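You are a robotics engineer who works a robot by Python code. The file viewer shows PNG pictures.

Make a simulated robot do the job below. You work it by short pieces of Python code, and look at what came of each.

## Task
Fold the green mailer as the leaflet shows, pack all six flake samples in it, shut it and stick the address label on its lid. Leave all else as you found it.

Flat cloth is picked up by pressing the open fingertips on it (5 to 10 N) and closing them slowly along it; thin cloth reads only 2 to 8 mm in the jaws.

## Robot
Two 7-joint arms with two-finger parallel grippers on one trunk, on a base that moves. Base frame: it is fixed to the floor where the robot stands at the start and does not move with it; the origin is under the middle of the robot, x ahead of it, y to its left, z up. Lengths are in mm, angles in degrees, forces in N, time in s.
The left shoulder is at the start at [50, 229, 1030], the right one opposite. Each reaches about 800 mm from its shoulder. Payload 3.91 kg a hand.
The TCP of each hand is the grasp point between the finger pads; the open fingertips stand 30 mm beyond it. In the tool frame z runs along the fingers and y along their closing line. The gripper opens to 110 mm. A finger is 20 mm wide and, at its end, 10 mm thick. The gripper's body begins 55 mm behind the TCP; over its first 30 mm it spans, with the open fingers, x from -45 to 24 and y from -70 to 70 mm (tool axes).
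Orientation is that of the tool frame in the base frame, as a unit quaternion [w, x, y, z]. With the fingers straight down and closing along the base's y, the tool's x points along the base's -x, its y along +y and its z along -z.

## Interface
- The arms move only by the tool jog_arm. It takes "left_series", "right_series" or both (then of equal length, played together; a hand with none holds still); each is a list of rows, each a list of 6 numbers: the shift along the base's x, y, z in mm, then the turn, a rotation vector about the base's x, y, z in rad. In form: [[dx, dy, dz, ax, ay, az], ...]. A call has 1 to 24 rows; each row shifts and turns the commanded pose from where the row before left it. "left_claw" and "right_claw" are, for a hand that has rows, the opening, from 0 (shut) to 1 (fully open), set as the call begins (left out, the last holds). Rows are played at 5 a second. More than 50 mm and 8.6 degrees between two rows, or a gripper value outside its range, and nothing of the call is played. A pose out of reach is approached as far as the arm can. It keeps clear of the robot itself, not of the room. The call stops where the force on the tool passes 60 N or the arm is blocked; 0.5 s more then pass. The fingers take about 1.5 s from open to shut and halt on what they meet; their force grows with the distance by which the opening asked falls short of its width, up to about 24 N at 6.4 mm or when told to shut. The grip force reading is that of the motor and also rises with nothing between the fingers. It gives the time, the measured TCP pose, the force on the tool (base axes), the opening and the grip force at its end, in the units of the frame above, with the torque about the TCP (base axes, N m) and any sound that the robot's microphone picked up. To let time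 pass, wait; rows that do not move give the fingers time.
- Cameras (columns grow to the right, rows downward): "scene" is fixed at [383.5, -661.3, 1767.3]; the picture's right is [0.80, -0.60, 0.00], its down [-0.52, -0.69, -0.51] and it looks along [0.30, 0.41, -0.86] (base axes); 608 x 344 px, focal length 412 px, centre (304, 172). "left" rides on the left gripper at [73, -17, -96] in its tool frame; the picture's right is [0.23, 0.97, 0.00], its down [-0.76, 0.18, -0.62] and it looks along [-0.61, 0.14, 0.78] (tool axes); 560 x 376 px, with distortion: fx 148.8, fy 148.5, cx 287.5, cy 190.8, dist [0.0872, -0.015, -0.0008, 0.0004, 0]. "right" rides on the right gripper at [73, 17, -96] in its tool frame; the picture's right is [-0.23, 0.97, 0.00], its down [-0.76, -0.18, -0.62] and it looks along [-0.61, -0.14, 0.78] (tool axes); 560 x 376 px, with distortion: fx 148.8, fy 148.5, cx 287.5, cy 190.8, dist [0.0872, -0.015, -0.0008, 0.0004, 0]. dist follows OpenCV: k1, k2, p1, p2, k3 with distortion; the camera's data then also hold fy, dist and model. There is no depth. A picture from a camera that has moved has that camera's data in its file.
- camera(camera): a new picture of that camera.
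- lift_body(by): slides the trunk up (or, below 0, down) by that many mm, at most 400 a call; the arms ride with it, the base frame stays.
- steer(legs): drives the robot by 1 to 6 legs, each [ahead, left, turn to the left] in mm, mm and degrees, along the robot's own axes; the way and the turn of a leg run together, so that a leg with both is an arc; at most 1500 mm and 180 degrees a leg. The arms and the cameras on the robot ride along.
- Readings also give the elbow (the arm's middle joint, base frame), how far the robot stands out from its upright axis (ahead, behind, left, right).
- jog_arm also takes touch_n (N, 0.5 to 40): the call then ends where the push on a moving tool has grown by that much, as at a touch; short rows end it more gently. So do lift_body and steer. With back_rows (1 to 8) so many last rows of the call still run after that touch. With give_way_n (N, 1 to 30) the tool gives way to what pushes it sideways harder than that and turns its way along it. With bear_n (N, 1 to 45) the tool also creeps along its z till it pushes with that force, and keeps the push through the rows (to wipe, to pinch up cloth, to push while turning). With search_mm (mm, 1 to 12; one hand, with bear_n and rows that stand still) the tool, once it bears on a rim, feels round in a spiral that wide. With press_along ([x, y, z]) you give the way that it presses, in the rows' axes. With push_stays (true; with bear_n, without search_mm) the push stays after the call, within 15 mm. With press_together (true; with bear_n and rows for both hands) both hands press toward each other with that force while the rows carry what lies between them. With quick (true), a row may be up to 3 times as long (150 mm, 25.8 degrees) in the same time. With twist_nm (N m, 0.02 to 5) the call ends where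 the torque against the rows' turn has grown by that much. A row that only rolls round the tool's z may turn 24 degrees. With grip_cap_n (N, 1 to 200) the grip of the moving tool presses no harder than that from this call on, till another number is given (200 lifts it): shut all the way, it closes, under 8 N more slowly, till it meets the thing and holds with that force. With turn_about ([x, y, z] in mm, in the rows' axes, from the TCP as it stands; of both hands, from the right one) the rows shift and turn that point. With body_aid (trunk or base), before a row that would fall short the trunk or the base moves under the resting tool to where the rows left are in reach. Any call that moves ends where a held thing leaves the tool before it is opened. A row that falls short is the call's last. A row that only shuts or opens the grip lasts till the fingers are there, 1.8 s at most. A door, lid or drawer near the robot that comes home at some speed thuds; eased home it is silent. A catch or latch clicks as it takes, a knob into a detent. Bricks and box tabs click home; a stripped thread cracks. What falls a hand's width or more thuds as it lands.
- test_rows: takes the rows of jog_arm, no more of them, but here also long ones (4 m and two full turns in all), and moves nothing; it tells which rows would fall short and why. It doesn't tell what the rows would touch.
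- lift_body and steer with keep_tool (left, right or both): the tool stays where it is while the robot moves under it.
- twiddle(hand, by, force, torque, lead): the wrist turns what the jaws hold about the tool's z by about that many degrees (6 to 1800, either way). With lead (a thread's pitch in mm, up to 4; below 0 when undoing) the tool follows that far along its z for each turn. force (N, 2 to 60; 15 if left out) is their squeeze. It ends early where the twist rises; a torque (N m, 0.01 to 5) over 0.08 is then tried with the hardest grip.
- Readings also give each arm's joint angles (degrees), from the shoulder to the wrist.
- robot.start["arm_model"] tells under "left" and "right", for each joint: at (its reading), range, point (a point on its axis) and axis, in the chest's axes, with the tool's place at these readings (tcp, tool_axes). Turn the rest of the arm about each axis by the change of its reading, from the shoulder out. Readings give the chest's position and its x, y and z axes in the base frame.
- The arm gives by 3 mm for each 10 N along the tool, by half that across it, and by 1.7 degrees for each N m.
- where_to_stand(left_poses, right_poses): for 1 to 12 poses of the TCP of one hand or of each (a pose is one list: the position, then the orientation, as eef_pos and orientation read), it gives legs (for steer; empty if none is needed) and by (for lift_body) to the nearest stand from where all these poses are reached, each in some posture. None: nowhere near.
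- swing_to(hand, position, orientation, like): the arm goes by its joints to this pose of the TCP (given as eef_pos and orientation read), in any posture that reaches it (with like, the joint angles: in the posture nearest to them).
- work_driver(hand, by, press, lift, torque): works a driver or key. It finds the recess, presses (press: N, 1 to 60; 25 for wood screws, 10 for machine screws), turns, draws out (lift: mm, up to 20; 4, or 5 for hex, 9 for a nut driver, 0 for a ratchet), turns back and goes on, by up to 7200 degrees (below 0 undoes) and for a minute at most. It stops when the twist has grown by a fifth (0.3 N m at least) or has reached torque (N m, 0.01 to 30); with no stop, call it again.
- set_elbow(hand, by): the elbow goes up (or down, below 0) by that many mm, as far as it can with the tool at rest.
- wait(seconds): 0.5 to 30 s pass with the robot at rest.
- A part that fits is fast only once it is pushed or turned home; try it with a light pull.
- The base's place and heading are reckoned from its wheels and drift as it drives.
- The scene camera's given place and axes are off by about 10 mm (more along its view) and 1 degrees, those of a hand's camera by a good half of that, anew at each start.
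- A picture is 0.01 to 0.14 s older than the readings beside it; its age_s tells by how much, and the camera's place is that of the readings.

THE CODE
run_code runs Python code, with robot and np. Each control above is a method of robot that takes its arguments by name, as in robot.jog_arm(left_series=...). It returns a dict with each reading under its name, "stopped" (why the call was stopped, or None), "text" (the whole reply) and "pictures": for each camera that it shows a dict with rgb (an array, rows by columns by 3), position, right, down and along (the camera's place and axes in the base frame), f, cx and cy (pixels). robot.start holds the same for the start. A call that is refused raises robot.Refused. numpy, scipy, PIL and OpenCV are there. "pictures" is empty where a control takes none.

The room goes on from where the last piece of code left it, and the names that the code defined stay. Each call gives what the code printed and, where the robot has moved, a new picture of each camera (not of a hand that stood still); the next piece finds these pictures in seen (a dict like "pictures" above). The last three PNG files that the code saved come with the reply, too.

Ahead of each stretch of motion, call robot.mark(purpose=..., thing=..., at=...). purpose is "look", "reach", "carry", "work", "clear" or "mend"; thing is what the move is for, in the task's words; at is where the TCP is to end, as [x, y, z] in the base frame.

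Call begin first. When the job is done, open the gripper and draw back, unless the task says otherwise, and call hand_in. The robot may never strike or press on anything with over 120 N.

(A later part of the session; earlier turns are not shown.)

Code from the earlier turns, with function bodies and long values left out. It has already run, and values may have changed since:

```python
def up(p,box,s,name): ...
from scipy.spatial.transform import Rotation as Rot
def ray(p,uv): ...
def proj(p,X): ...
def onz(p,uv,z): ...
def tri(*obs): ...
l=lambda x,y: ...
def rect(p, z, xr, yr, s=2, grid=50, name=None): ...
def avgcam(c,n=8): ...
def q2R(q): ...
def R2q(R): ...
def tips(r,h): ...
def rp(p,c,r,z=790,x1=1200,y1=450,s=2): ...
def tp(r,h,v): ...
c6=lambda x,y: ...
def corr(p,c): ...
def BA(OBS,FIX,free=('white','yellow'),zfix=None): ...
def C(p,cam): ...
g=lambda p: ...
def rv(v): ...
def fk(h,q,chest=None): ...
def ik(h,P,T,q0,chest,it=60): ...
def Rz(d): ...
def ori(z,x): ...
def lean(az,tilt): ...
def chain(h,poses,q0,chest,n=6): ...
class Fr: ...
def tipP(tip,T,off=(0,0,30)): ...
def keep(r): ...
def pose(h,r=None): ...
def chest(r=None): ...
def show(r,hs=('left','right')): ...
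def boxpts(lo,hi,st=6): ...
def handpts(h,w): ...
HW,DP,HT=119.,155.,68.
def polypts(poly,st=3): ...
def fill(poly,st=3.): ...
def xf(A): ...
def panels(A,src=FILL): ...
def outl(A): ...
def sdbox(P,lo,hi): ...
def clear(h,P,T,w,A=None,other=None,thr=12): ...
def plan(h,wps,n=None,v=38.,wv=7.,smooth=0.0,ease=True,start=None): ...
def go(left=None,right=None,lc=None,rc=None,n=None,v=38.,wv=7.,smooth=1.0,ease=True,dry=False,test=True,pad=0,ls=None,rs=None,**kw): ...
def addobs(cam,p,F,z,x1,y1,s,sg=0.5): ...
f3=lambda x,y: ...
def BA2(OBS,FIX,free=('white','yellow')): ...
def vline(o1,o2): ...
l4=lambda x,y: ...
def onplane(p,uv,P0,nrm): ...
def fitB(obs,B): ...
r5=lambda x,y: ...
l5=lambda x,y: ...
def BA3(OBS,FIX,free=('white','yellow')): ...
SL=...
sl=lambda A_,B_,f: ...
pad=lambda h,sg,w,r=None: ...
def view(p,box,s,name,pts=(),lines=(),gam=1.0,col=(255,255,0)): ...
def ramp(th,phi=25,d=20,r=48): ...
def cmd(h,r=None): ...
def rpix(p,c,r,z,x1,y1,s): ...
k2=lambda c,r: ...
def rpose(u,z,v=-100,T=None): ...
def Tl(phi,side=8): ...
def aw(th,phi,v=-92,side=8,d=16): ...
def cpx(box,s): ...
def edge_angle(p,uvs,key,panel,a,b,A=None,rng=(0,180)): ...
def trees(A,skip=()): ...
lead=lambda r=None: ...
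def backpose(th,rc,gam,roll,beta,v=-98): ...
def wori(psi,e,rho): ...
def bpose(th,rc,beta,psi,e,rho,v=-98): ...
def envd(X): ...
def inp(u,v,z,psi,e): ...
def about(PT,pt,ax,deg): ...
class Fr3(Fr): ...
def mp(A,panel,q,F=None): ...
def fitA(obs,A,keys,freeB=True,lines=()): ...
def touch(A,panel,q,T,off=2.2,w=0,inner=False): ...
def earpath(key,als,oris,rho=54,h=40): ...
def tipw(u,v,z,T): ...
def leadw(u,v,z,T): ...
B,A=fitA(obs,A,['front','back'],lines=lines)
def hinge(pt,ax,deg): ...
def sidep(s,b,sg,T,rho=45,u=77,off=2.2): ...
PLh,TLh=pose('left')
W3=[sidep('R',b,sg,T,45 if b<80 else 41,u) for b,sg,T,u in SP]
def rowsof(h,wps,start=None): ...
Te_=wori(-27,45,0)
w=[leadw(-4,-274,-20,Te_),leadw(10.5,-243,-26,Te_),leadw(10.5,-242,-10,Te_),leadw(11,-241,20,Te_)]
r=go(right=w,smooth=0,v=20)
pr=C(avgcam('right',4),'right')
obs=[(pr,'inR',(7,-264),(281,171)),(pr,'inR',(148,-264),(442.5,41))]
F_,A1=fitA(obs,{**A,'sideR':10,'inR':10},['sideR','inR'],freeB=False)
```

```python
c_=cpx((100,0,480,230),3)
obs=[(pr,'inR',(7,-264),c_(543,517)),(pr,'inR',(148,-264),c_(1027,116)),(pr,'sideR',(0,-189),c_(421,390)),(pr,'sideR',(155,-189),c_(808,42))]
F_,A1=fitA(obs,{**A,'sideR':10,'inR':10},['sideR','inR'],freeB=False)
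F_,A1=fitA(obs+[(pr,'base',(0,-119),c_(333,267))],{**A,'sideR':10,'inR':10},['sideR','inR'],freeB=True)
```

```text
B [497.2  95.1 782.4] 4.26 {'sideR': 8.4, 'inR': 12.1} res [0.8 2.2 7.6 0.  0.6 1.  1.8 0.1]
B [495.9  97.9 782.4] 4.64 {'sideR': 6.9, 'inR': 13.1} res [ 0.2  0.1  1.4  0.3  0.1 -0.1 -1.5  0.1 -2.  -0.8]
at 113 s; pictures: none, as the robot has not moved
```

```python
def links(th):
    # 2D: x inward from wall crease, z up. returns joints and outward normals
    a=np.cumsum(th);d=np.stack([-np.cos(a),np.sin(a)],1);J=np.vstack([[0,0],np.cumsum(d*np.array([[70],[8],[68]]),0)])
    return J,d,np.stack([-np.sin(a),-np.cos(a)],1)
def fpoly(tip,e,w):
    e=np.radians(e);z=np.array([np.cos(e),-np.sin(e)]);y=np.array([np.sin(e),np.cos(e)])
    sp=[(-10,10)] if w<1 else [(w/2,w/2+10),(-w/2-10,-w/2)]
    return [(np.array(tip,float),z,y,a,b) for a,b in sp]
def sim2d(path,ratio=1.,mu=.5,th0=(8,6.5,6.5),rest=(0,0,0),ear=74,verb=True,ns=40):
    th=np.radians(th0);rest=np.radians(np.array(rest,float));k=np.array([1,1/ratio,1/ratio])*180/np.radians(44);lim=np.radians(44)
    prev=None;out=[]
    def cont(th,F):
        J,d,n=links(th);C_=[]
        for fi,(tip,z,y,a,b) in enumerate(F):
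            for ci,c in enumerate((a,b)):
                p=tip+y*c
                for i,L in enumerate((70,8,68)):
                    s=(p-J[i])@d[i];h=(p-J[i])@n[i]-1.4
                    if -.5<=s<=L+.5 and -9<h<0: C_.append((i,p,-n[i],-h,(fi,0,c)))
            for j in(1,2,3):
                q=J[j]-tip;s=q@z;t=q@y
                if -85<s<1.4 and a-1.4<t<b+1.4:
                    pen=[(1.4-s,z),(t-a+1.4,-y),(b+1.4-t,y)];m=min(pen,key=lambda x:x[0]);C_.append((j-1,J[j],m[1],m[0],(fi,s,t)))
        return J,d,n,C_
    for (p0,p1) in zip(path[:-1],path[1:]):
        for t in np.linspace(0,1,ns+1)[1:]:
            x=np.array(p0,float)*(1-t)+np.array(p1,float)*t;F=fpoly(x[:2],x[2],x[3] if p0[3]+p1[3]>0 else 0)
            if p0[3]+p1[3]>0: F=fpoly(x[:2],x[2],max(x[3],1.01))
            thp=th.copy();Fp=prev or F
            if len(Fp)!=len(F):Fp=F
            _,_,_,C0=cont(th,F);fn_=[]
            def E(v,fr):
                J,d,n,C_=cont(v,F);x_=np.abs(v-rest)
                e=(k*np.where(x_<lim,x_**2/2,lim*(x_-lim/2))).sum()+sum(10*c[3]**2 for c in C_)
                e+=1500*max(0,v[0]-np.pi/2)**2+3000*(np.maximum(0,v[1:]-np.radians(100))**2).sum()
                for (i,s,pp,tn,N) in fr:
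                    e+=mu*N*np.sqrt(((J[i]+d[i]*s-pp)@tn)**2+.01)
                return e
            J,d,n,_=cont(thp,Fp);fr=[]
            for (i,p,nn,pen,(fi,s,tt)) in cont(thp,Fp)[3]:
                tip,z,y,_,_=F[fi];fr.append((i,(p-J[i])@d[i],tip+z*s+y*tt-(p-J[i]-d[i]*((p-J[i])@d[i])),np.array([-nn[1],nn[0]]),20*pen))
            from scipy.optimize import minimize
            th=minimize(E,th,args=(fr,),method='Nelder-Mead',options=dict(xatol=2e-4,fatol=1e-3,initial_simplex=np.vstack([th,th+np.eye(3)*.02]))).x
            rest=np.clip(rest,th-lim,th+lim);prev=F
        C_=cont(th,F)[3];J,d,n=links(th)
        out.append('(%3.0f,%3.0f|%s)'%(np.degrees(th[0]),np.degrees(th[1]+th[2]),','.join('%d:%.0f'%(c[0],(c[1]-J[c[0]])@d[c[0]]) for c in C_)))
    if verb: print(ratio,mu,' '.join(out))
    return th,rest
def to2d(w,e,wd=0):
    t=B.inv(w[0]+30*w[1][:,2]);return (t[1]+119,t[2],e,wd)
pa=[(-127,10.4,45,0)]+[to2d(w,e) for w,e in zip(W3,(45,48,55,65,78,88))]
print(np.round(pa))
for ra in(1,1.5,2):
    for mu in(0,.6): sim2d(pa,ra,mu)
```

```text
[[-127.   10.   45.    0.]
 [-123.   27.   45.    0.]
 [ -99.   72.   48.    0.]
 [ -67.  100.   55.    0.]
 [ -28.  116.   65.    0.]
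 [  16.  113.   78.    0.]
 [  36.  100.   88.    0.]]
1 0 ( 15, 15|2:68) ( 31, 26|2:45) ( 43, 43|2:50) ( 62, 46|2:53) ( 87, 42|2:46) ( 91, 61|2:47)
1 0.6 ( 15, 15|2:68) ( 32, 24|2:45) ( 48, 34|2:47) ( 67, 34|2:49) ( 85, 45|2:48) ( 91, 59|2:46)
1.5 0 ( 12, 20|2:68) ( 26, 37|2:48) ( 32, 62|2:61) ( -0, -0|) ( -0, -0|) ( -0, -0|)
1.5 0.6 ( 13, 19|2:68) ( 28, 32|2:47) ( 40, 50|2:53) ( 51, 64|2:64) ( 11,  0|) ( 11,  0|)
2 0 ( 11, 23|2:68) ( 22, 45|2:51) (  0,  0|) (  0,  0|) (  0,  0|) (  0,  0|)
2 0.6 ( 11, 22|2:68) ( 25, 39|2:49) ( 33, 61|2:60) (  0,  0|) (  0,  0|) (  0,  0|)
at 113 s; pictures: none, as the robot has not moved
```

```python
SP=[(16,22,wori(-20,42,0),42,48),(30,30,wori(-10,42,5),62,30),(45,28,wori(0,45,20),74,22),(65,28,wori(0,55,40),77,22),(88,32,wori(0,68,65),77,24)]
W3=[sidep('R',b,sg,T,rho,u) for b,sg,T,u,rho in SP]
pa=[(-127,10.4,45,0)]+[to2d(w,e) for w,e in zip(W3,(42,42,45,55,68))]
print(np.round(pa))
for ra in(1,1.5,2.5):
    for mu in(0,.6): sim2d(pa,ra,mu)
for s,w in zip(SP,W3): print(s[:2],B.inv(w[0]+30*w[1][:,2]),clear('right',*w,0,{**A,'sideR':s[0],'inR':s[1]},other=(PLh,TLh,80)))
_=go(right=W3,dry=True,smooth=.5,v=20)
```

```text
[[-127.   10.   45.    0.]
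 [-121.   40.   42.    0.]
 [ -91.   60.   42.    0.]
 [ -72.   72.   45.    0.]
 [ -42.   92.   55.    0.]
 [   4.  102.   68.    0.]]
1 0 ( 17, 18|2:68) ( 32, 22|2:31) ( 44, 27|2:26) ( 63, 30|2:28) ( 88, 31|2:31)
1 0.6 ( 18, 17|2:68) ( 31, 25|2:31) ( 43, 31|2:27) ( 64, 25|2:27) ( 90, 25|2:30)
1.5 0 ( 15, 23|2:68) ( 29, 32|2:33) ( 38, 43|2:30) ( 30, 88|2:62) ( -0,  9|)
1.5 0.6 ( 15, 22|2:68) ( 26, 39|2:35) ( 36, 49|2:32) ( 57, 45|2:32) ( 84, 42|2:34)
2.5 0 ( 11, 29|2:68) ( 22, 49|2:38) ( 21, 76|2:48) ( -0, 11|) ( -0, 11|)
2.5 0.6 ( 12, 28|2:68) ( 18, 56|2:41) ( 27, 67|2:40) ( 27, 91|2:65) ( -0, 15|)
(16, 22) [  42.  -240.    39.9] {'fing:inR': 1}
(30, 30) [  62.  -209.8   59.7] {'fing:inR': 3}
(45, 28) [  74.  -190.6   72.5] {'fing:inR': 2}
(65, 28) [  77.  -160.8   92.5] {'fing:inR': 2}
(88, 32) [  77.  -115.3  101.6] {'fing:inR': 2}
16 rows; every row is in reach {'right': (np.float64(20.0), np.float64(7.0))}
at 113 s; pictures: scene
```

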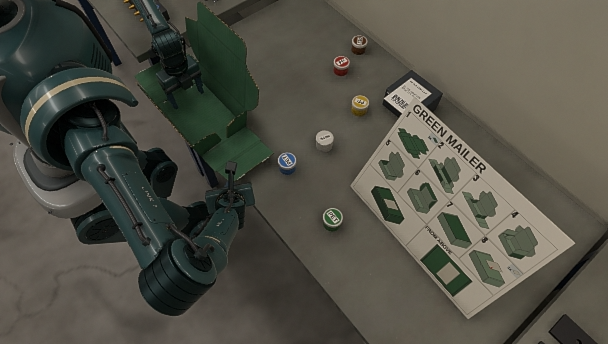

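```python
def up2(x,z,e,w):  # upper finger's outer tip corner at (x,z)
    y=np.array([np.sin(np.radians(e)),np.cos(np.radians(e))]);c=np.array([x,z])-y*(w/2+10);return (c[0],c[1],e,w)
def lo2(x,z,e,w):  # lower finger's pad corner at (x,z)
    y=np.array([np.sin(np.radians(e)),np.cos(np.radians(e))]);c=np.array([x,z])+y*(w/2);return (c[0],c[1],e,w)
P1=[(-127,10.4,45,0),up2(-114,40,42,0),up2(-92,54,40,0),up2(-68,55,38,0),up2(-53,63,38,0)]
P2=[(P1[-1][0]+2,P1[-1][1],38,46),up2(-12,96,38,46),up2(14,106,40,46),lo2(-3,62,52,46),lo2(-2.5,58,70,46),lo2(-2,52,90,46)]
P3=[lo2(-2,26,90,42),lo2(-2,24,90,25),lo2(-2,24,90,11)]
pa=P1+P2+P3
print(np.round(pa))
for ra in(1,1.5,2.5):
    for mu in(0,.6): sim2d(pa,ra,mu)
```

```text
[[-127.   10.   45.    0.]
 [-121.   33.   42.    0.]
 [ -98.   46.   40.    0.]
 [ -74.   47.   38.    0.]
 [ -59.   55.   38.    0.]
 [ -57.   55.   38.   46.]
 [ -32.   70.   38.   46.]
 [  -7.   81.   40.   46.]
 [  15.   76.   52.   46.]
 [  19.   66.   70.   46.]
 [  21.   52.   90.   46.]
 [  19.   26.   90.   42.]
 [  10.   24.   90.   25.]
 [   4.   24.   90.   11.]]
1 0 ( 16, 16|2:68) ( 26, 17|2:29) ( 38, 12|2:9) ( 50,  9|2:4) ( 64, 15|2:11) ( 78, 22|2:20) ( 88, 32|2:32) ( 92, 63|2:30) ( 89, 94|2:35,0:58) ( 89,120|2:41,0:70) ( 89,144|2:54,0:70) ( 89,163|2:47,0:70) ( 89,180|2:45,0:70)
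1 0.6 ( 16, 16|2:68) ( 25, 18|2:29) ( 38, 13|2:9) ( 50,  9|2:4) ( 63, 17|2:11) ( 79, 19|2:19) ( 90, 26|2:31) ( 94, 57|2:27) ( 93, 89|2:30) ( 90,119|2:40) ( 89,144|2:54,0:70) ( 89,163|2:47,0:70) ( 89,180|2:45,0:70)
1.5 0 ( 13, 21|2:68) ( 24, 24|2:30) ( 37, 18|2:10) ( 49, 14|2:4) ( 62, 25|2:12) ( 72, 44|2:23) ( 77, 57|2:30) ( 89, 69|2:33,0:62) ( 89, 94|2:35,0:58) ( 89,120|2:42,0:70) ( 89,144|2:54,0:70) ( 89,163|2:47,0:70) ( 89,180|2:45,0:70)
1.5 0.6 ( 14, 20|2:68) ( 22, 28|2:31) ( 36, 22|2:10) ( 49, 15|2:4) ( 60, 34|2:13) ( 76, 30|2:20) ( 84, 42|2:34) ( 92, 63|2:30) ( 91, 92|2:33) ( 89,120|2:41,0:70) ( 89,144|2:54,0:70) ( 89,163|2:47,0:70) ( 89,180|2:45,0:70)
2.5 0 ( 10, 27|2:68) ( 19, 36|2:33) ( 34, 32|2:11) ( 48, 25|2:5) ( 23,100|2:54) ( 12,117|2:27,2:37) ( 13,129|2:49) ( 14,137|2:63) ( 13,139|2:68) (  7,142|2:68) (  9,166|2:65) (  9,167|2:65) (  9,167|2:65)
2.5 0.6 ( 11, 26|2:68) ( 16, 44|2:35) ( 16, 83|2:29) ( 24, 93|2:29) ( 22,101|2:55) ( 29,117|2:5) ( 13,128|2:49) ( 12,138|2:65) (  6,140|2:68,2:68) (  0, 56|) (  0, 56|) (  0, 56|) (  0, 56|)
at 113 s; pictures: none, as the robot has not moved
```

```python
def sw(p,u,psi=0,rho=90):
    T=wori(psi,p[2],rho);return tipw(u,p[0]-119,p[1],T)
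W3=[sw(P1[1],32,-18,12),sw(P1[2],58,-8,42),sw(P1[3],73,0,72),sw(P1[4],77,0,90)]
W4=[sw(p,77) for p in P2];W5=[sw(p,77) for p in P3]
print(robot.test_rows(right_series=rowsof('right',W3+W4+W5))['text'])
for w,p in zip(W3+W4+W5,P1[1:]+P2+P3): print(B.inv(w[0]+30*w[1][:,2]),clear('right',*w,p[3],A,other=(PLh,TLh,80)))
robot.mark(purpose='work',thing='right side wall of the mailer',at=W3[-1][0].round().tolist())
r=go(right=W3,smooth=.5,v=20,wv=7.5)
```

```text
every row is in reach
[  32.  -239.7   32.6] {}
[  58.  -217.4   46.3] {}
[  73.  -193.2   47.1] {}
[  77.  -178.2   55.1] {}
[  77.  -176.2   55.1] {}
[  77.  -151.3   70. ] {}
[  77.  -126.2   80.7] {}
[  77.  -103.9   76.2] {'fing:feR': 7, 'fing:beR': 3}
[ 77.  -99.9  65.9] {'fing:feR': 6, 'fing:beR': 3}
[ 77. -98.  52.] {'fing:feR': 4, 'fing:beR': 2}
[  77. -100.   26.] {'fing:feR': 1, 'fing:beR': 1}
[  77.  -108.5   24. ] {'fing:feR': 1, 'fing:beR': 0}
[  77.  -115.5   24. ] {'fing:feR': 1, 'fing:beR': 0}
t 116.3 stopped: None | chest [269.8, 100.5, 1182.3] [273.4, 104.7, 2.7]
 r tcp [ 589.7 -103.5  858.7] tipB [  77.4 -181.4   57.8] F [0.2, -2.2, 0.4] M [-0.05, 0.0, 0.05] w 0.1 g 12.2 q [1, 70, -31, 115, -67, 54, -172]
  ["right joints allow a turn about the tool's z of: [350.0, 0.0]"]
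at 116 s; pictures: scene, right
```

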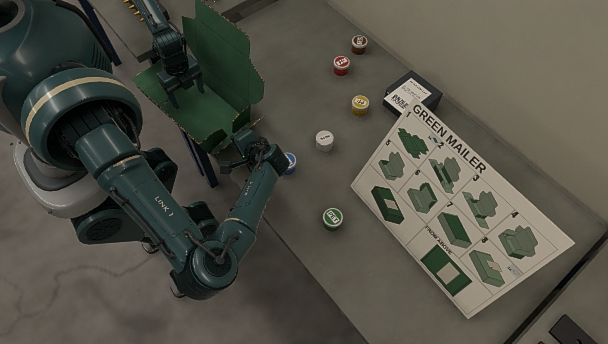

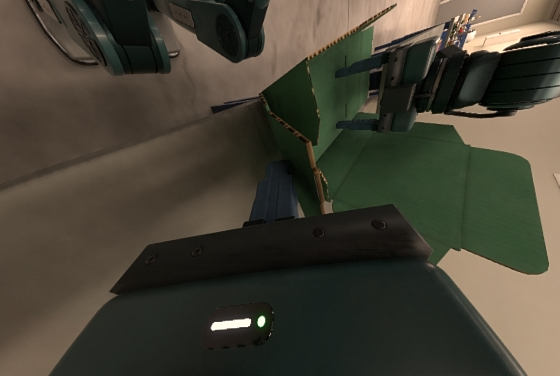

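```python
pr=C(avgcam('right',4),'right');ps=C(avgcam('scene',4),'scene')
A1={**A,'sideR':48,'inR':14}
view(pr,(220,40,400,230),5,'r.png',lines=outl(A1),gam=.7)
view(ps,(150,60,320,200),6,'s.png',lines=outl(A1),gam=.7)
P,T=pose('right');print(np.degrees(Rot.from_matrix(T@W3[-1][1].T).as_rotvec()),P-W3[-1][0])
_=go(right=W4,dry=True,smooth=.5,v=15,wv=6)
chain('right',[(str(i),*w) for i,w in enumerate(W4+W5)],r['right_joint angles'],chest())
```

```text
[-0.2  0.   0.1] [ 0.7 -3.1  2.7]
14 rows; every row is in reach {'right': (np.float64(14.0), np.float64(5.8))}
  0              [ -10.   55.  -10.  115.  -80.   69. -167.] err 0 0 worst 0 elbow [ 331. -379. 1002.] wrist [ 600. -248.  973.]
  1              [  -8.   54.  -12.  119.  -83.   69. -160.] err 0 0 worst 0 elbow [ 338. -374.  995.] wrist [ 598. -223.  988.]
  2              [  -1.   57.  -21.  123.  -86.   64. -152.] err 0 0 worst 0 elbow [ 360. -380. 1006.] wrist [ 596. -193. 1005.]
  3              [  20.   59.  -43.  128. -100.   64. -132.] err 0 0 worst 0 elbow [ 415. -381. 1026.] wrist [ 592. -138. 1032.]
  4              [  45.   54.  -69.  131. -113.   75. -111.] err 0 0 worst 0 elbow [ 487. -357. 1046.] wrist [ 587.  -74. 1055.]
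  5              [  69.   39.  -96.  127. -115.   85.  -92.] err 0 0 worst 0 elbow [ 574. -295. 1090.] wrist [ 581.    3. 1054.]
  6              [  71.   39. -103.  124. -117.   79.  -91.] err 0 0 worst 0 elbow [ 579. -292. 1097.] wrist [ 581.    1. 1028.]
  7              [  71.   40. -103.  125. -117.   78.  -92.] err 0 0 worst 0 elbow [ 574. -300. 1096.] wrist [ 582.   -7. 1026.]
  8              [  70.   42. -103.  125. -117.   78.  -94.] err 0 0 worst 0 elbow [ 568. -307. 1096.] wrist [ 583.  -14. 1026.]
at 116 s; pictures: scene, r.png, s.png
```

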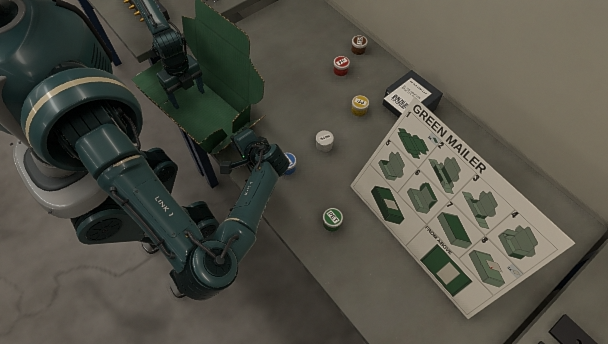

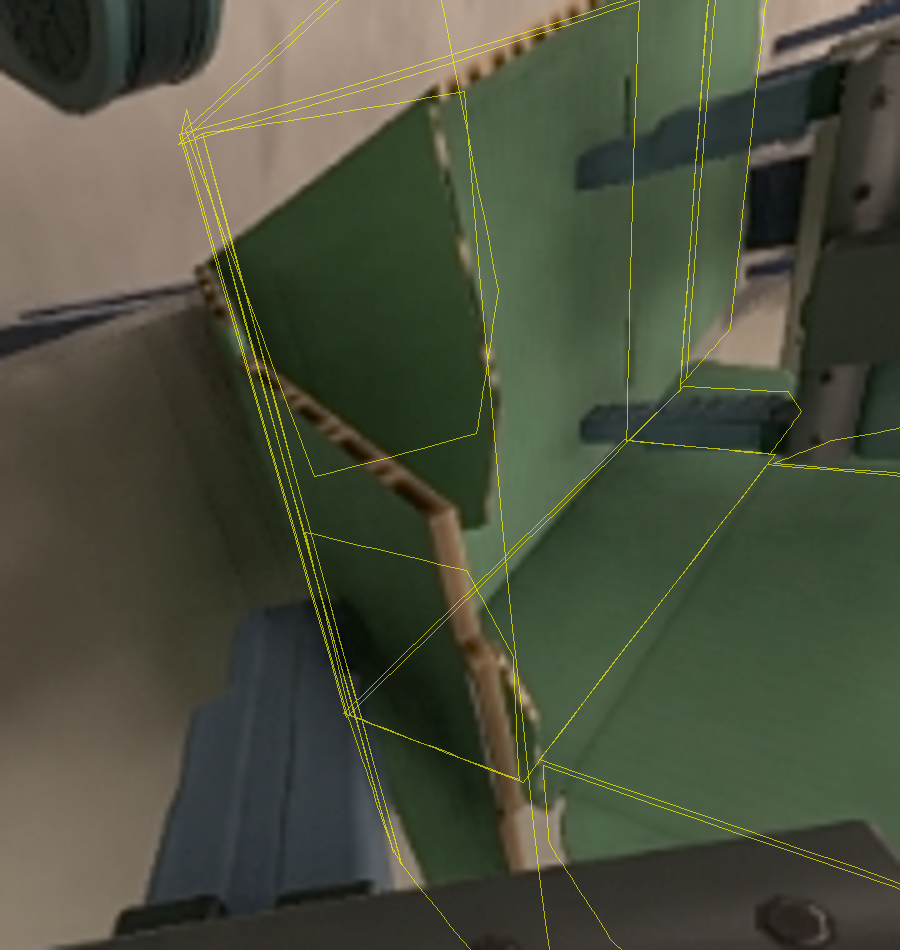

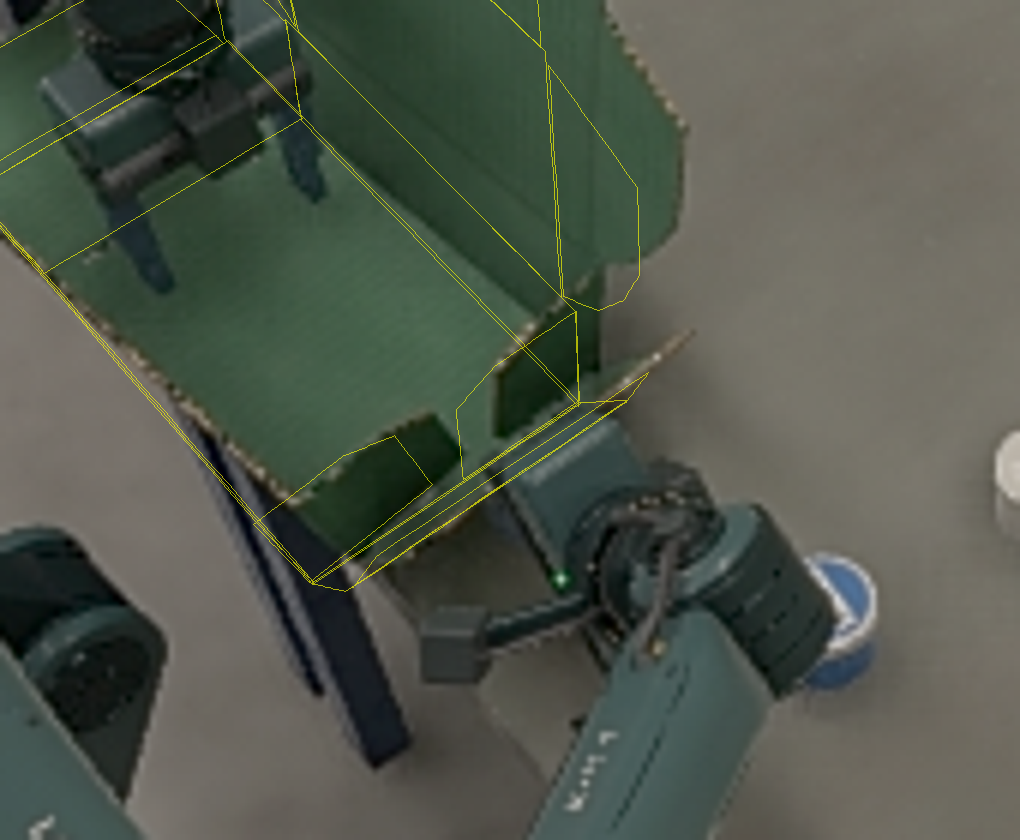

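```python
pl=C(avgcam('left',4),'left')
cr=cpx((220,40,400,230),5);cs=cpx((150,60,320,200),6)
view(pl,(0,0,560,376),2,'l.png',gam=.8)
view(pr,(230,60,350,220),7,'r.png',gam=.6)
view(ps,(170,80,310,200),7,'s.png',gam=.7)
show(robot.wait(seconds=.5) if False else r,['left'])
```

```text
t 116.3 stopped: None | chest [269.8, 100.5, 1182.3] [273.4, 104.7, 2.7]
 l tcp [577.4 176.2 812.4] tipB [86.1 74.7  0. ] F [2.9, 1.8, 21.1] M [0.08, 0.17, 0.17] w 79.0 g 0.0 q [76, 25, -112, 116, 65, -71, 9]
  ["right joints allow a turn about the tool's z of: [350.0, 0.0]"]
at 116 s; pictures: l.png, r.png, s.png
```

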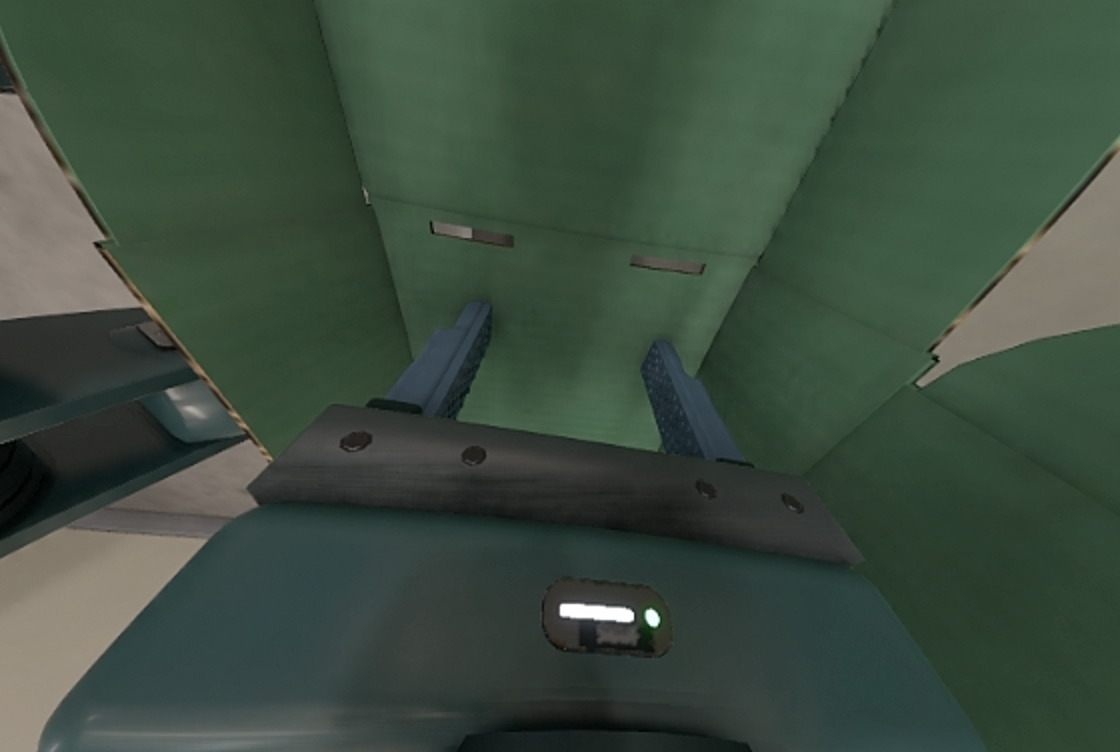

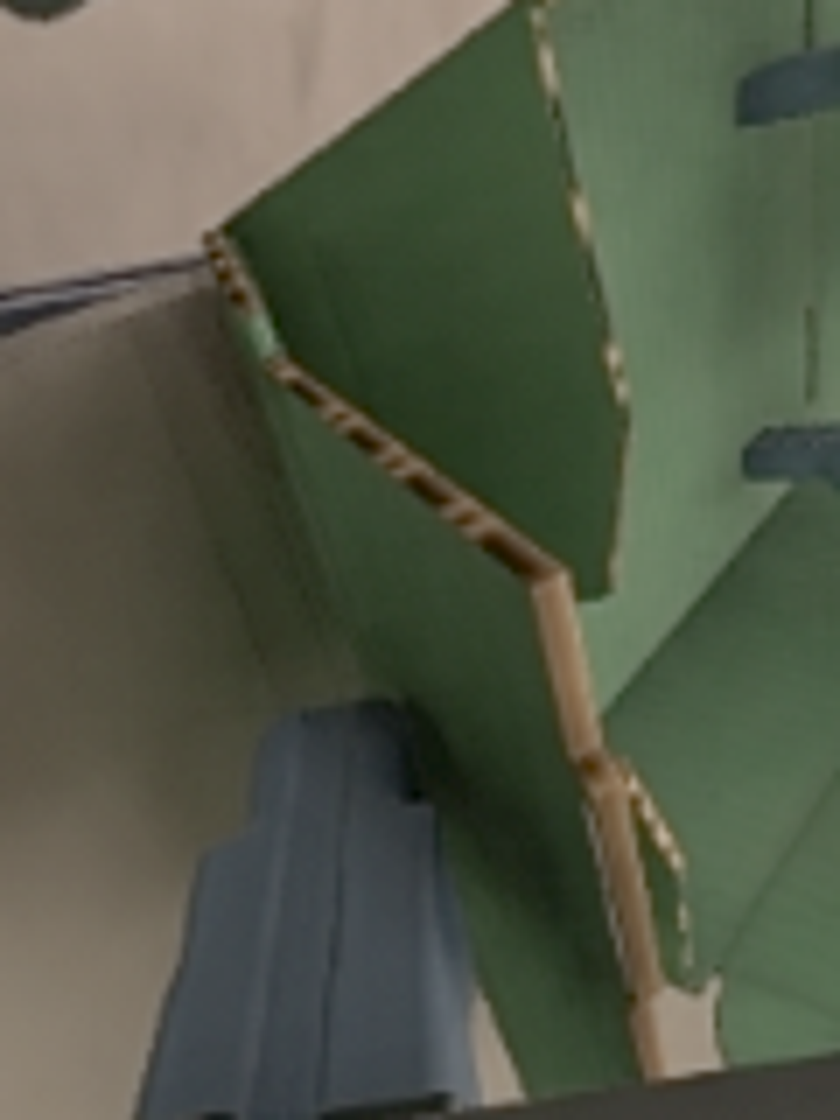

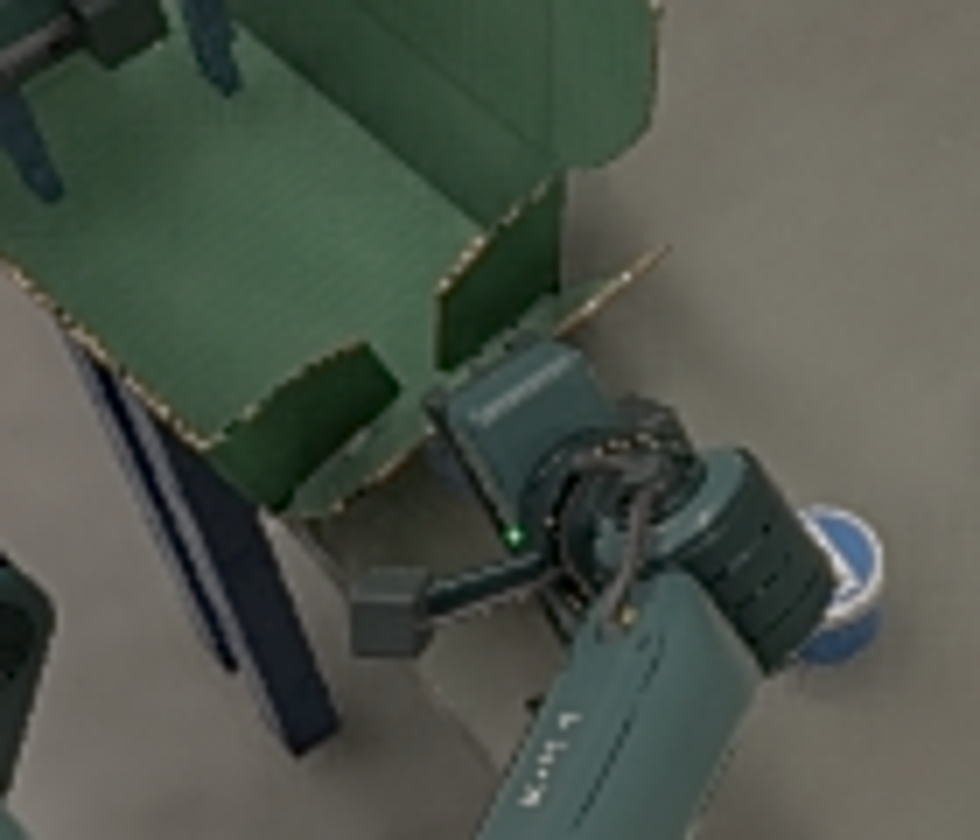

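```python
print(SL)
cl=cpx((0,0,560,376),2);cr=cpx((230,60,350,220),7);cs=cpx((170,80,310,200),7)
obs=[(pl,'base',(36,113.8),cl(472,234)),(pl,'base',(117,113.8),cl(667,266)),(pl,'base',(155,119),cl(757,264)),(pl,'base',(0,119),cl(371,204)),
(pr,'base',(0,-119),cr(212,240)),(pr,'inR',(7,-264),cr(552,580)),(pr,'inR',(3,-197),cr(272,366)),
(ps,'inR',(148,-264),cs(668,248)),(ps,'base',(0,-119),cs(272,510)),(ps,'front',(-68,-119),cs(205,447)),(ps,'back',(223,-119),cs(565,175)),
(pl,'front',(-68,119),cl(97,243)),(pl,'back',(223,119),cl(935,352))]
B1,A1=fitA(obs,{**A,'sideR':48,'inR':14},['sideR','inR','front','back'])
Bold=B;B=B1
view(pr,(220,40,400,230),5,'r.png',lines=outl(A1),gam=.7)
view(ps,(120,20,320,200),5,'s.png',lines=outl(A1),gam=.7)
show(r)
```

```text
{'sFL': (36.2, 113.8), 'sFR': (36.2, -113.8), 'sBL': (117.1, 113.8), 'sBR': (117.1, -113.8), 'FL': (0, 119), 'FR': (0, -119), 'BL': (154, 119), 'BR': (154, -119)}
B [508.2  89.5 782.4] 9.37 {'sideR': 48.8, 'inR': 10.0, 'front': 74.4, 'back': 78.3} res [ 0.3  1.6 -0.6  0.3  0.7  0.2 -0.7 -0.3 -1.  -1.4  0.5  1.7 -0.4 -0.6  0.1 -0.1  0.7  1.6  0.3  1.8  0.6  0.2  0.3 -2.6 -0.1 -0.4]
t 116.3 stopped: None | chest [269.8, 100.5, 1182.3] [273.4, 104.7, 2.7]
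 l tcp [577.4 176.2 812.4] tipB [82.5 74.1  0. ] F [2.9, 1.8, 21.1] M [0.08, 0.17, 0.17] w 79.0 g 0.0 q [76, 25, -112, 116, 65, -71, 9]
 r tcp [ 589.7 -103.5  858.7] tipB [  51.1 -180.2   57.8] F [0.2, -2.2, 0.4] M [-0.05, 0.0, 0.05] w 0.1 g 12.2 q [1, 70, -31, 115, -67, 54, -172]
  ["right joints allow a turn about the tool's z of: [350.0, 0.0]"]
at 116 s; pictures: r.png, s.png
```

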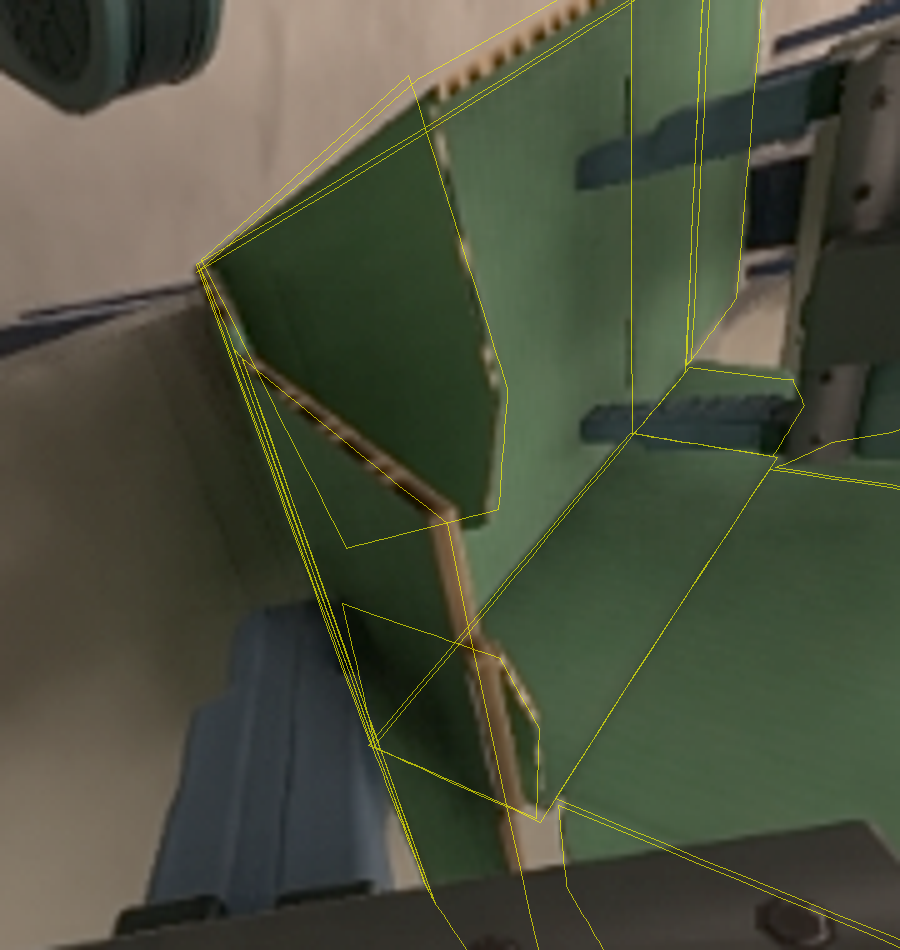

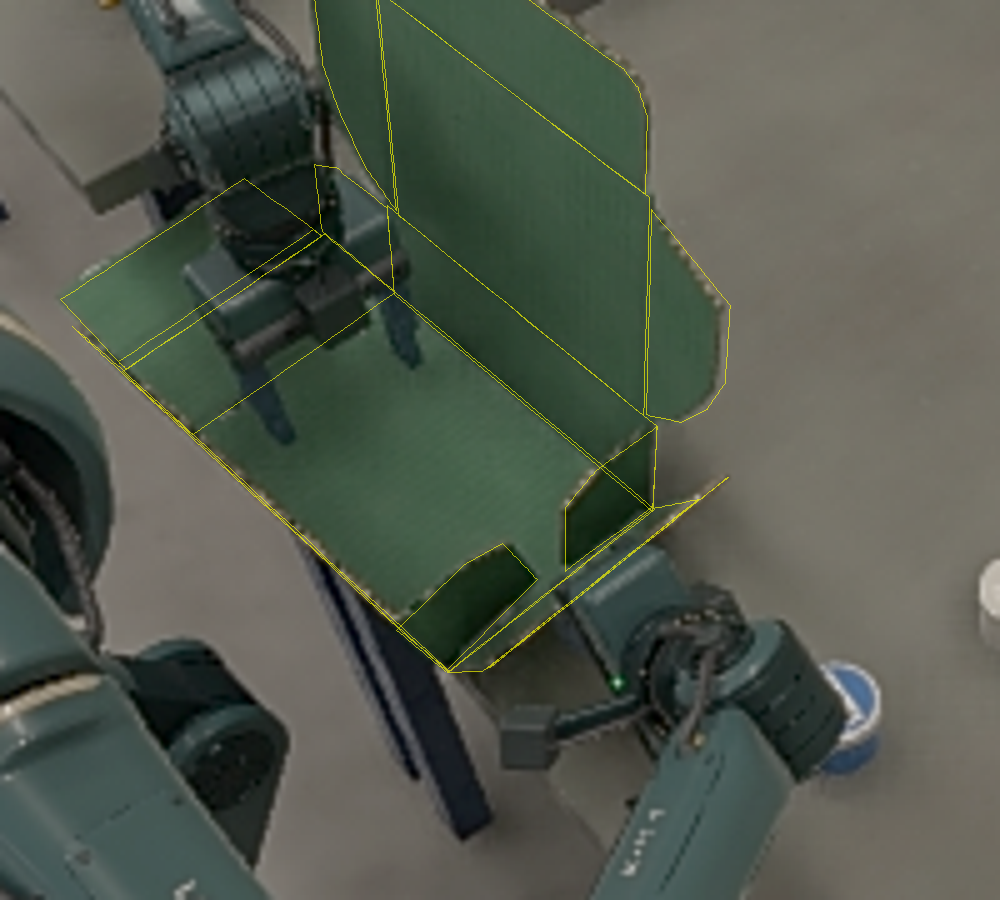

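```python
A={**A1,'front':77}
PLh,TLh=pose('left')
t0=B.inv(tp(r,'right',(0,0,30)));print(t0)
P2=[(t0[1]+119+3,t0[2]-1,38,46),up2(-12,96,39,46),up2(14,106,42,46),lo2(-3.5,62,53,46),lo2(-3,58,70,46),lo2(-3,52,90,46)]
us=[52,55,58,60,62,63];ps_=[-4,-2,0,0,0,0]
W4=[sw(p,u,psi) for p,u,psi in zip(P2,us,ps_)]
for w,p in zip(W4,P2): print(B.inv(w[0]+30*w[1][:,2]),clear('right',*w,p[3],{k:v for k,v in A.items() if k not in('sideR','inR')},other=(PLh,TLh,80)))
rows,_=plan('right',W4[1:],16,v=14,wv=6,smooth=.5,start=W4[0])
first=np.array(rowsof('right',[W4[0]]))[0]
rows=np.vstack([np.tile(first/3,(3,1)),rows]).round(5).tolist()
t=robot.test_rows(right_series=rows)['text'];print(t)
if 'fall short:' not in t:
    robot.mark(purpose='work',thing='right side wall and its inner panel',at=W4[-1][0].round().tolist())
    r=keep(robot.jog_arm(right_series=rows,right_claw=46/110));show(r)
```

```text
[  51.1 -180.2   57.8]
[  52.  -177.2   56.8] {}
[  55.  -151.8   70.4] {}
[  58.  -127.1   81.5] {}
[  60.  -104.1   75.8] {'fing:feR': 3}
[  62.  -100.4   65.9] {'fing:feR': 2}
[ 63. -99.  52.] {'fing:feR': 2}
every row is in reach
t 120.4 stopped: None | chest [266.6, 99.0, 1183.7] [273.4, 104.6, 2.7]
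 l tcp [577.2 176.1 812.4] tipB [82.3 74.1  0. ] F [5.1, 2.4, 20.9] M [0.09, 0.35, 0.12] w 79.0 g 0.1 q [76, 25, -112, 116, 65, -71, 8]
 r tcp [587.    1.8 882. ] tipB [ 63.9 -98.9  69.6] F [-4.0, -17.5, 46.1] M [0.41, 0.43, 0.24] w 42.5 g 0.0 q [43, 36, -65, 128, -124, 105, -109]
  ["right joints allow a turn about the tool's z of: [290.0, -70.0]"]
at 120 s; pictures: scene, right
```

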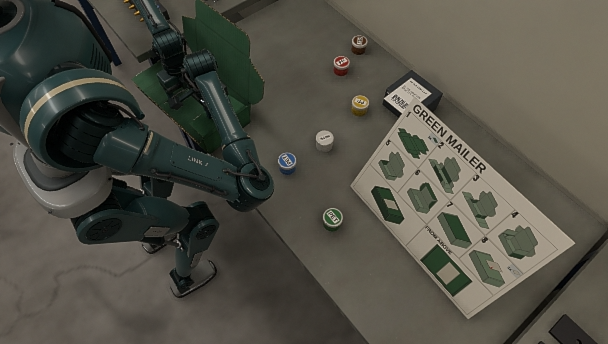

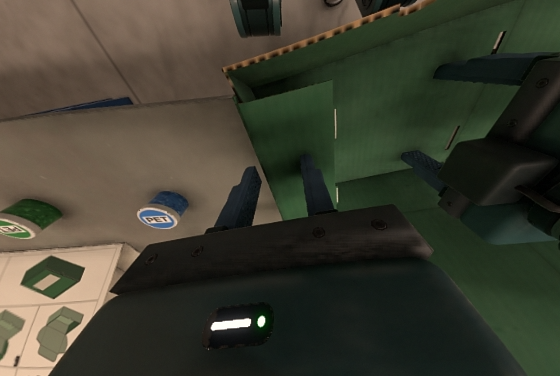

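```python
pr=C(avgcam('right',6),'right');ps=C(avgcam('scene',4),'scene');pl=C(avgcam('left',4),'left')
A1={**A,'sideR':90,'inR':92}
view(pr,(200,40,380,240),5,'r.png',gam=.55)
view(pr,(200,40,380,240),5,'r2.png',lines=outl(A1),gam=.55)
view(ps,(140,40,300,190),6,'s.png',gam=.7)
```

```text
at 120 s; pictures: r.png, r2.png, s.png
```

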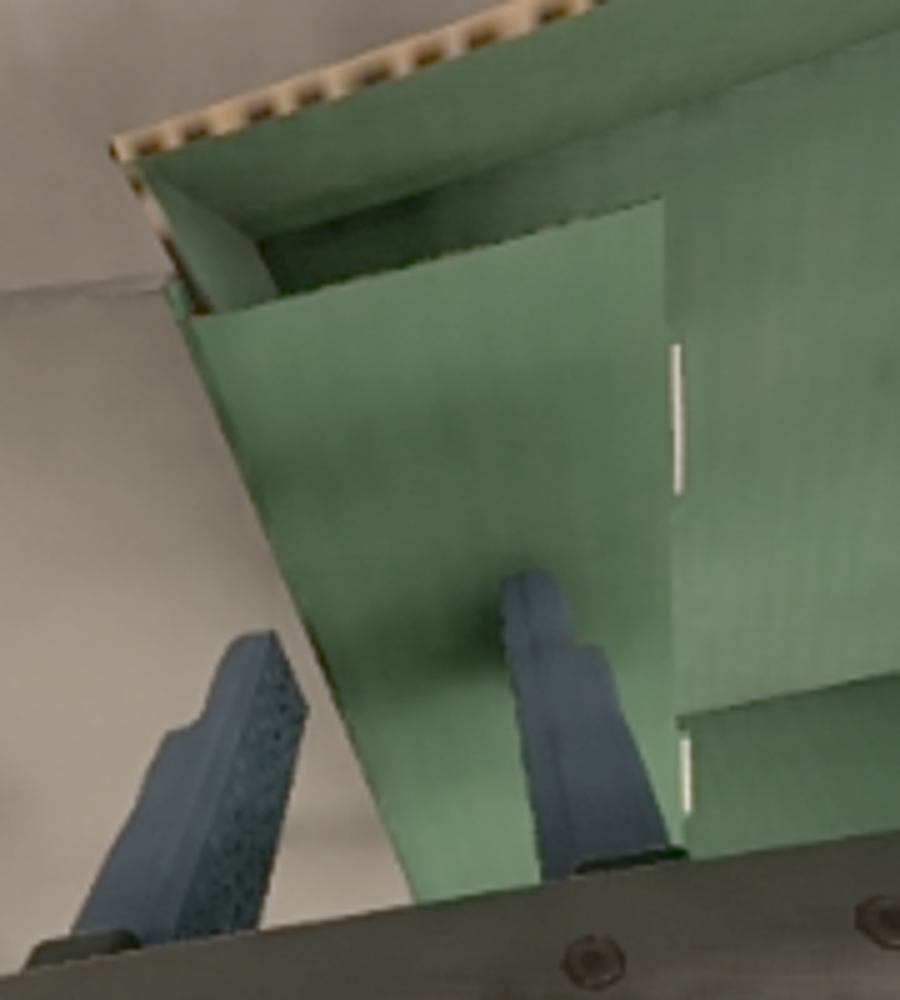

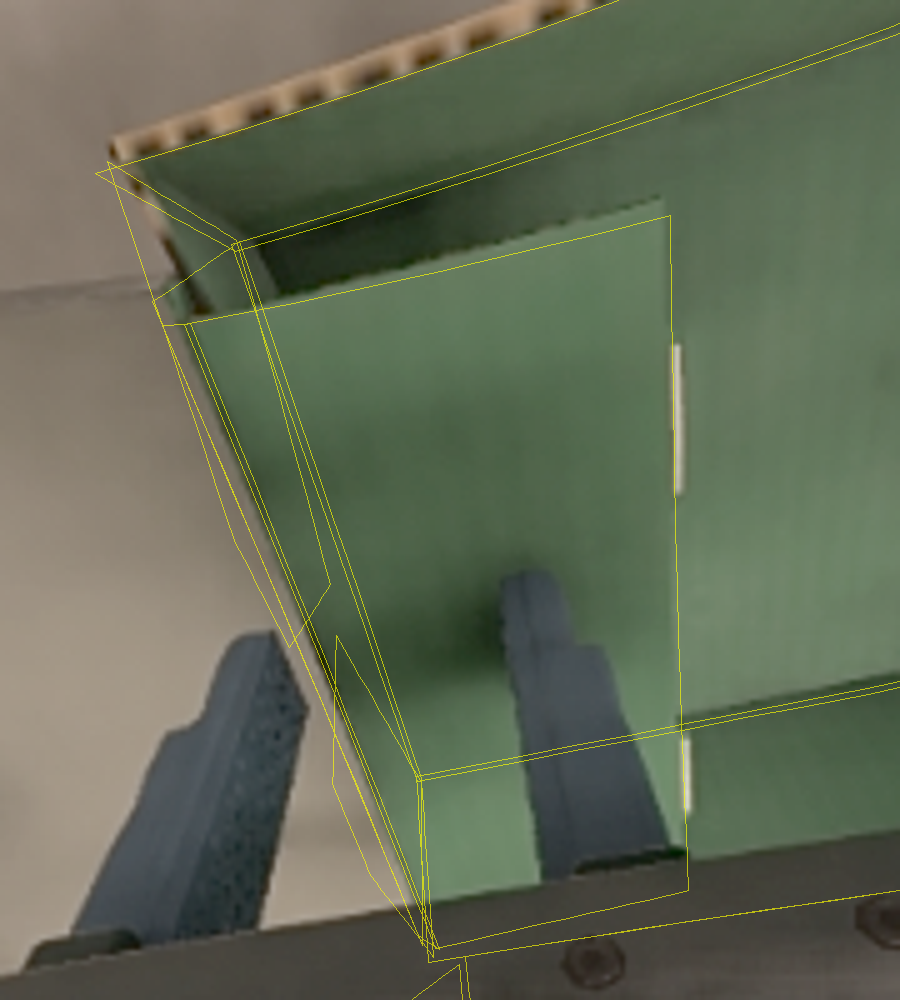

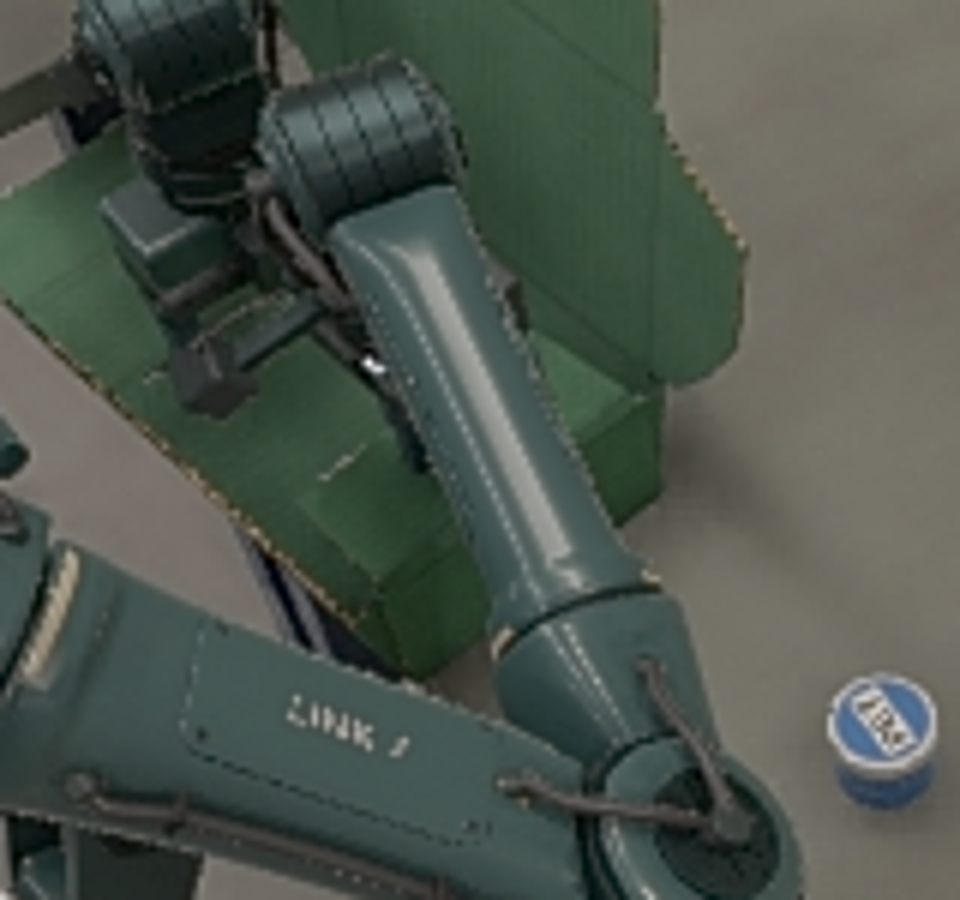

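```python
def xf(A):
    a=lambda k:A.get(k,0)
    M={'base':np.eye(4)}
    M['front']=hinge([0,0,0],[0,1,0],a('front'));M['back']=hinge([DP,0,0],[0,-1,0],a('back'))
    M['lid']=M['back']@hinge([DP+HT,0,0],[0,-1,0],a('lid'));M['tuck']=M['lid']@hinge([373,0,0],[0,-1,0],a('tuck'))
    for n,sg in(('R',-1),('L',1)):
        H=lambda v,k:hinge([0,sg*v,0],[sg,0,0],k)
        M['fe'+n]=M['front']@H(HW,a('fe'+n));M['be'+n]=M['back']@H(HW,a('be'+n));M['side'+n]=H(HW,a('side'+n))
        M['sp'+n]=M['side'+n]@H(189,a('in'+n)/2+a('ds'+n));M['in'+n]=M['sp'+n]@H(197,a('in'+n)/2-a('ds'+n));M['dust'+n]=M['lid']@H(110,a('dust'+n))
    return M
view(pr,(215,58,265,118),18,'r.png',gam=.5)
view(ps,(175,85,265,165),11,'s.png',gam=.55)
c=cpx((200,40,380,240),5)
for nm,uv in [('wall top front',(168,285)),('crease2 front',(192,317)),('panel tip front',(662,198)),('fwall top corner',(115,150)),('ear top hinge',(135,175)),('ear top vanish',(205,310)),('ear bottom hinge',(262,240)),('ear bottom vanish',(280,295)),('tab1a',(677,345)),('tab1b',(678,492)),('tab2a',(685,738)),('ridge mid',(310,630)),('ridge end',(412,895))]:
    print(nm,[ (B.inv(onz(pr,c(*uv),782.4+z))+[0,119,0]).round(1).tolist() for z in ((0,8) if 'bottom' in nm else (60,68,76))])
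```

```text
wall top front [[-0.7, 1.9, 60.0], [-1.2, 4.3, 68.0], [-1.8, 6.7, 76.0]]
crease2 front [[3.8, 3.5, 60.0], [2.9, 5.8, 68.0], [2.1, 8.1, 76.0]]
panel tip front [[6.2, 74.1, 60.0], [5.2, 72.2, 68.0], [4.2, 70.3, 76.0]]
fwall top corner [[-15.7, 2.2, 60.0], [-15.4, 4.6, 68.0], [-15.0, 6.9, 76.0]]
ear top hinge [[-12.8, 3.5, 60.0], [-12.7, 5.8, 68.0], [-12.5, 8.1, 76.0]]
ear top vanish [[3.4, 5.8, 60.0], [2.5, 8.0, 68.0], [1.7, 10.1, 76.0]]
ear bottom hinge [[0.8, 6.4, 0.0], [0.3, 7.9, 8.0]]
ear bottom vanish [[10.5, 6.5, 0.0], [9.6, 8.0, 8.0]]
tab1a [[25.1, 76.0, 60.0], [23.0, 74.0, 68.0], [20.9, 72.0, 76.0]]
tab1b [[48.6, 75.8, 60.0], [45.1, 73.8, 68.0], [41.6, 71.8, 76.0]]
tab2a [[106.6, 75.9, 60.0], [99.7, 73.9, 68.0], [92.7, 71.9, 76.0]]
ridge mid [[58.8, 2.2, 60.0], [54.7, 4.6, 68.0], [50.6, 7.0, 76.0]]
ridge end [[144.0, 1.4, 60.0], [134.9, 3.8, 68.0], [125.7, 6.2, 76.0]]
at 120 s; pictures: r.png, s.png
```

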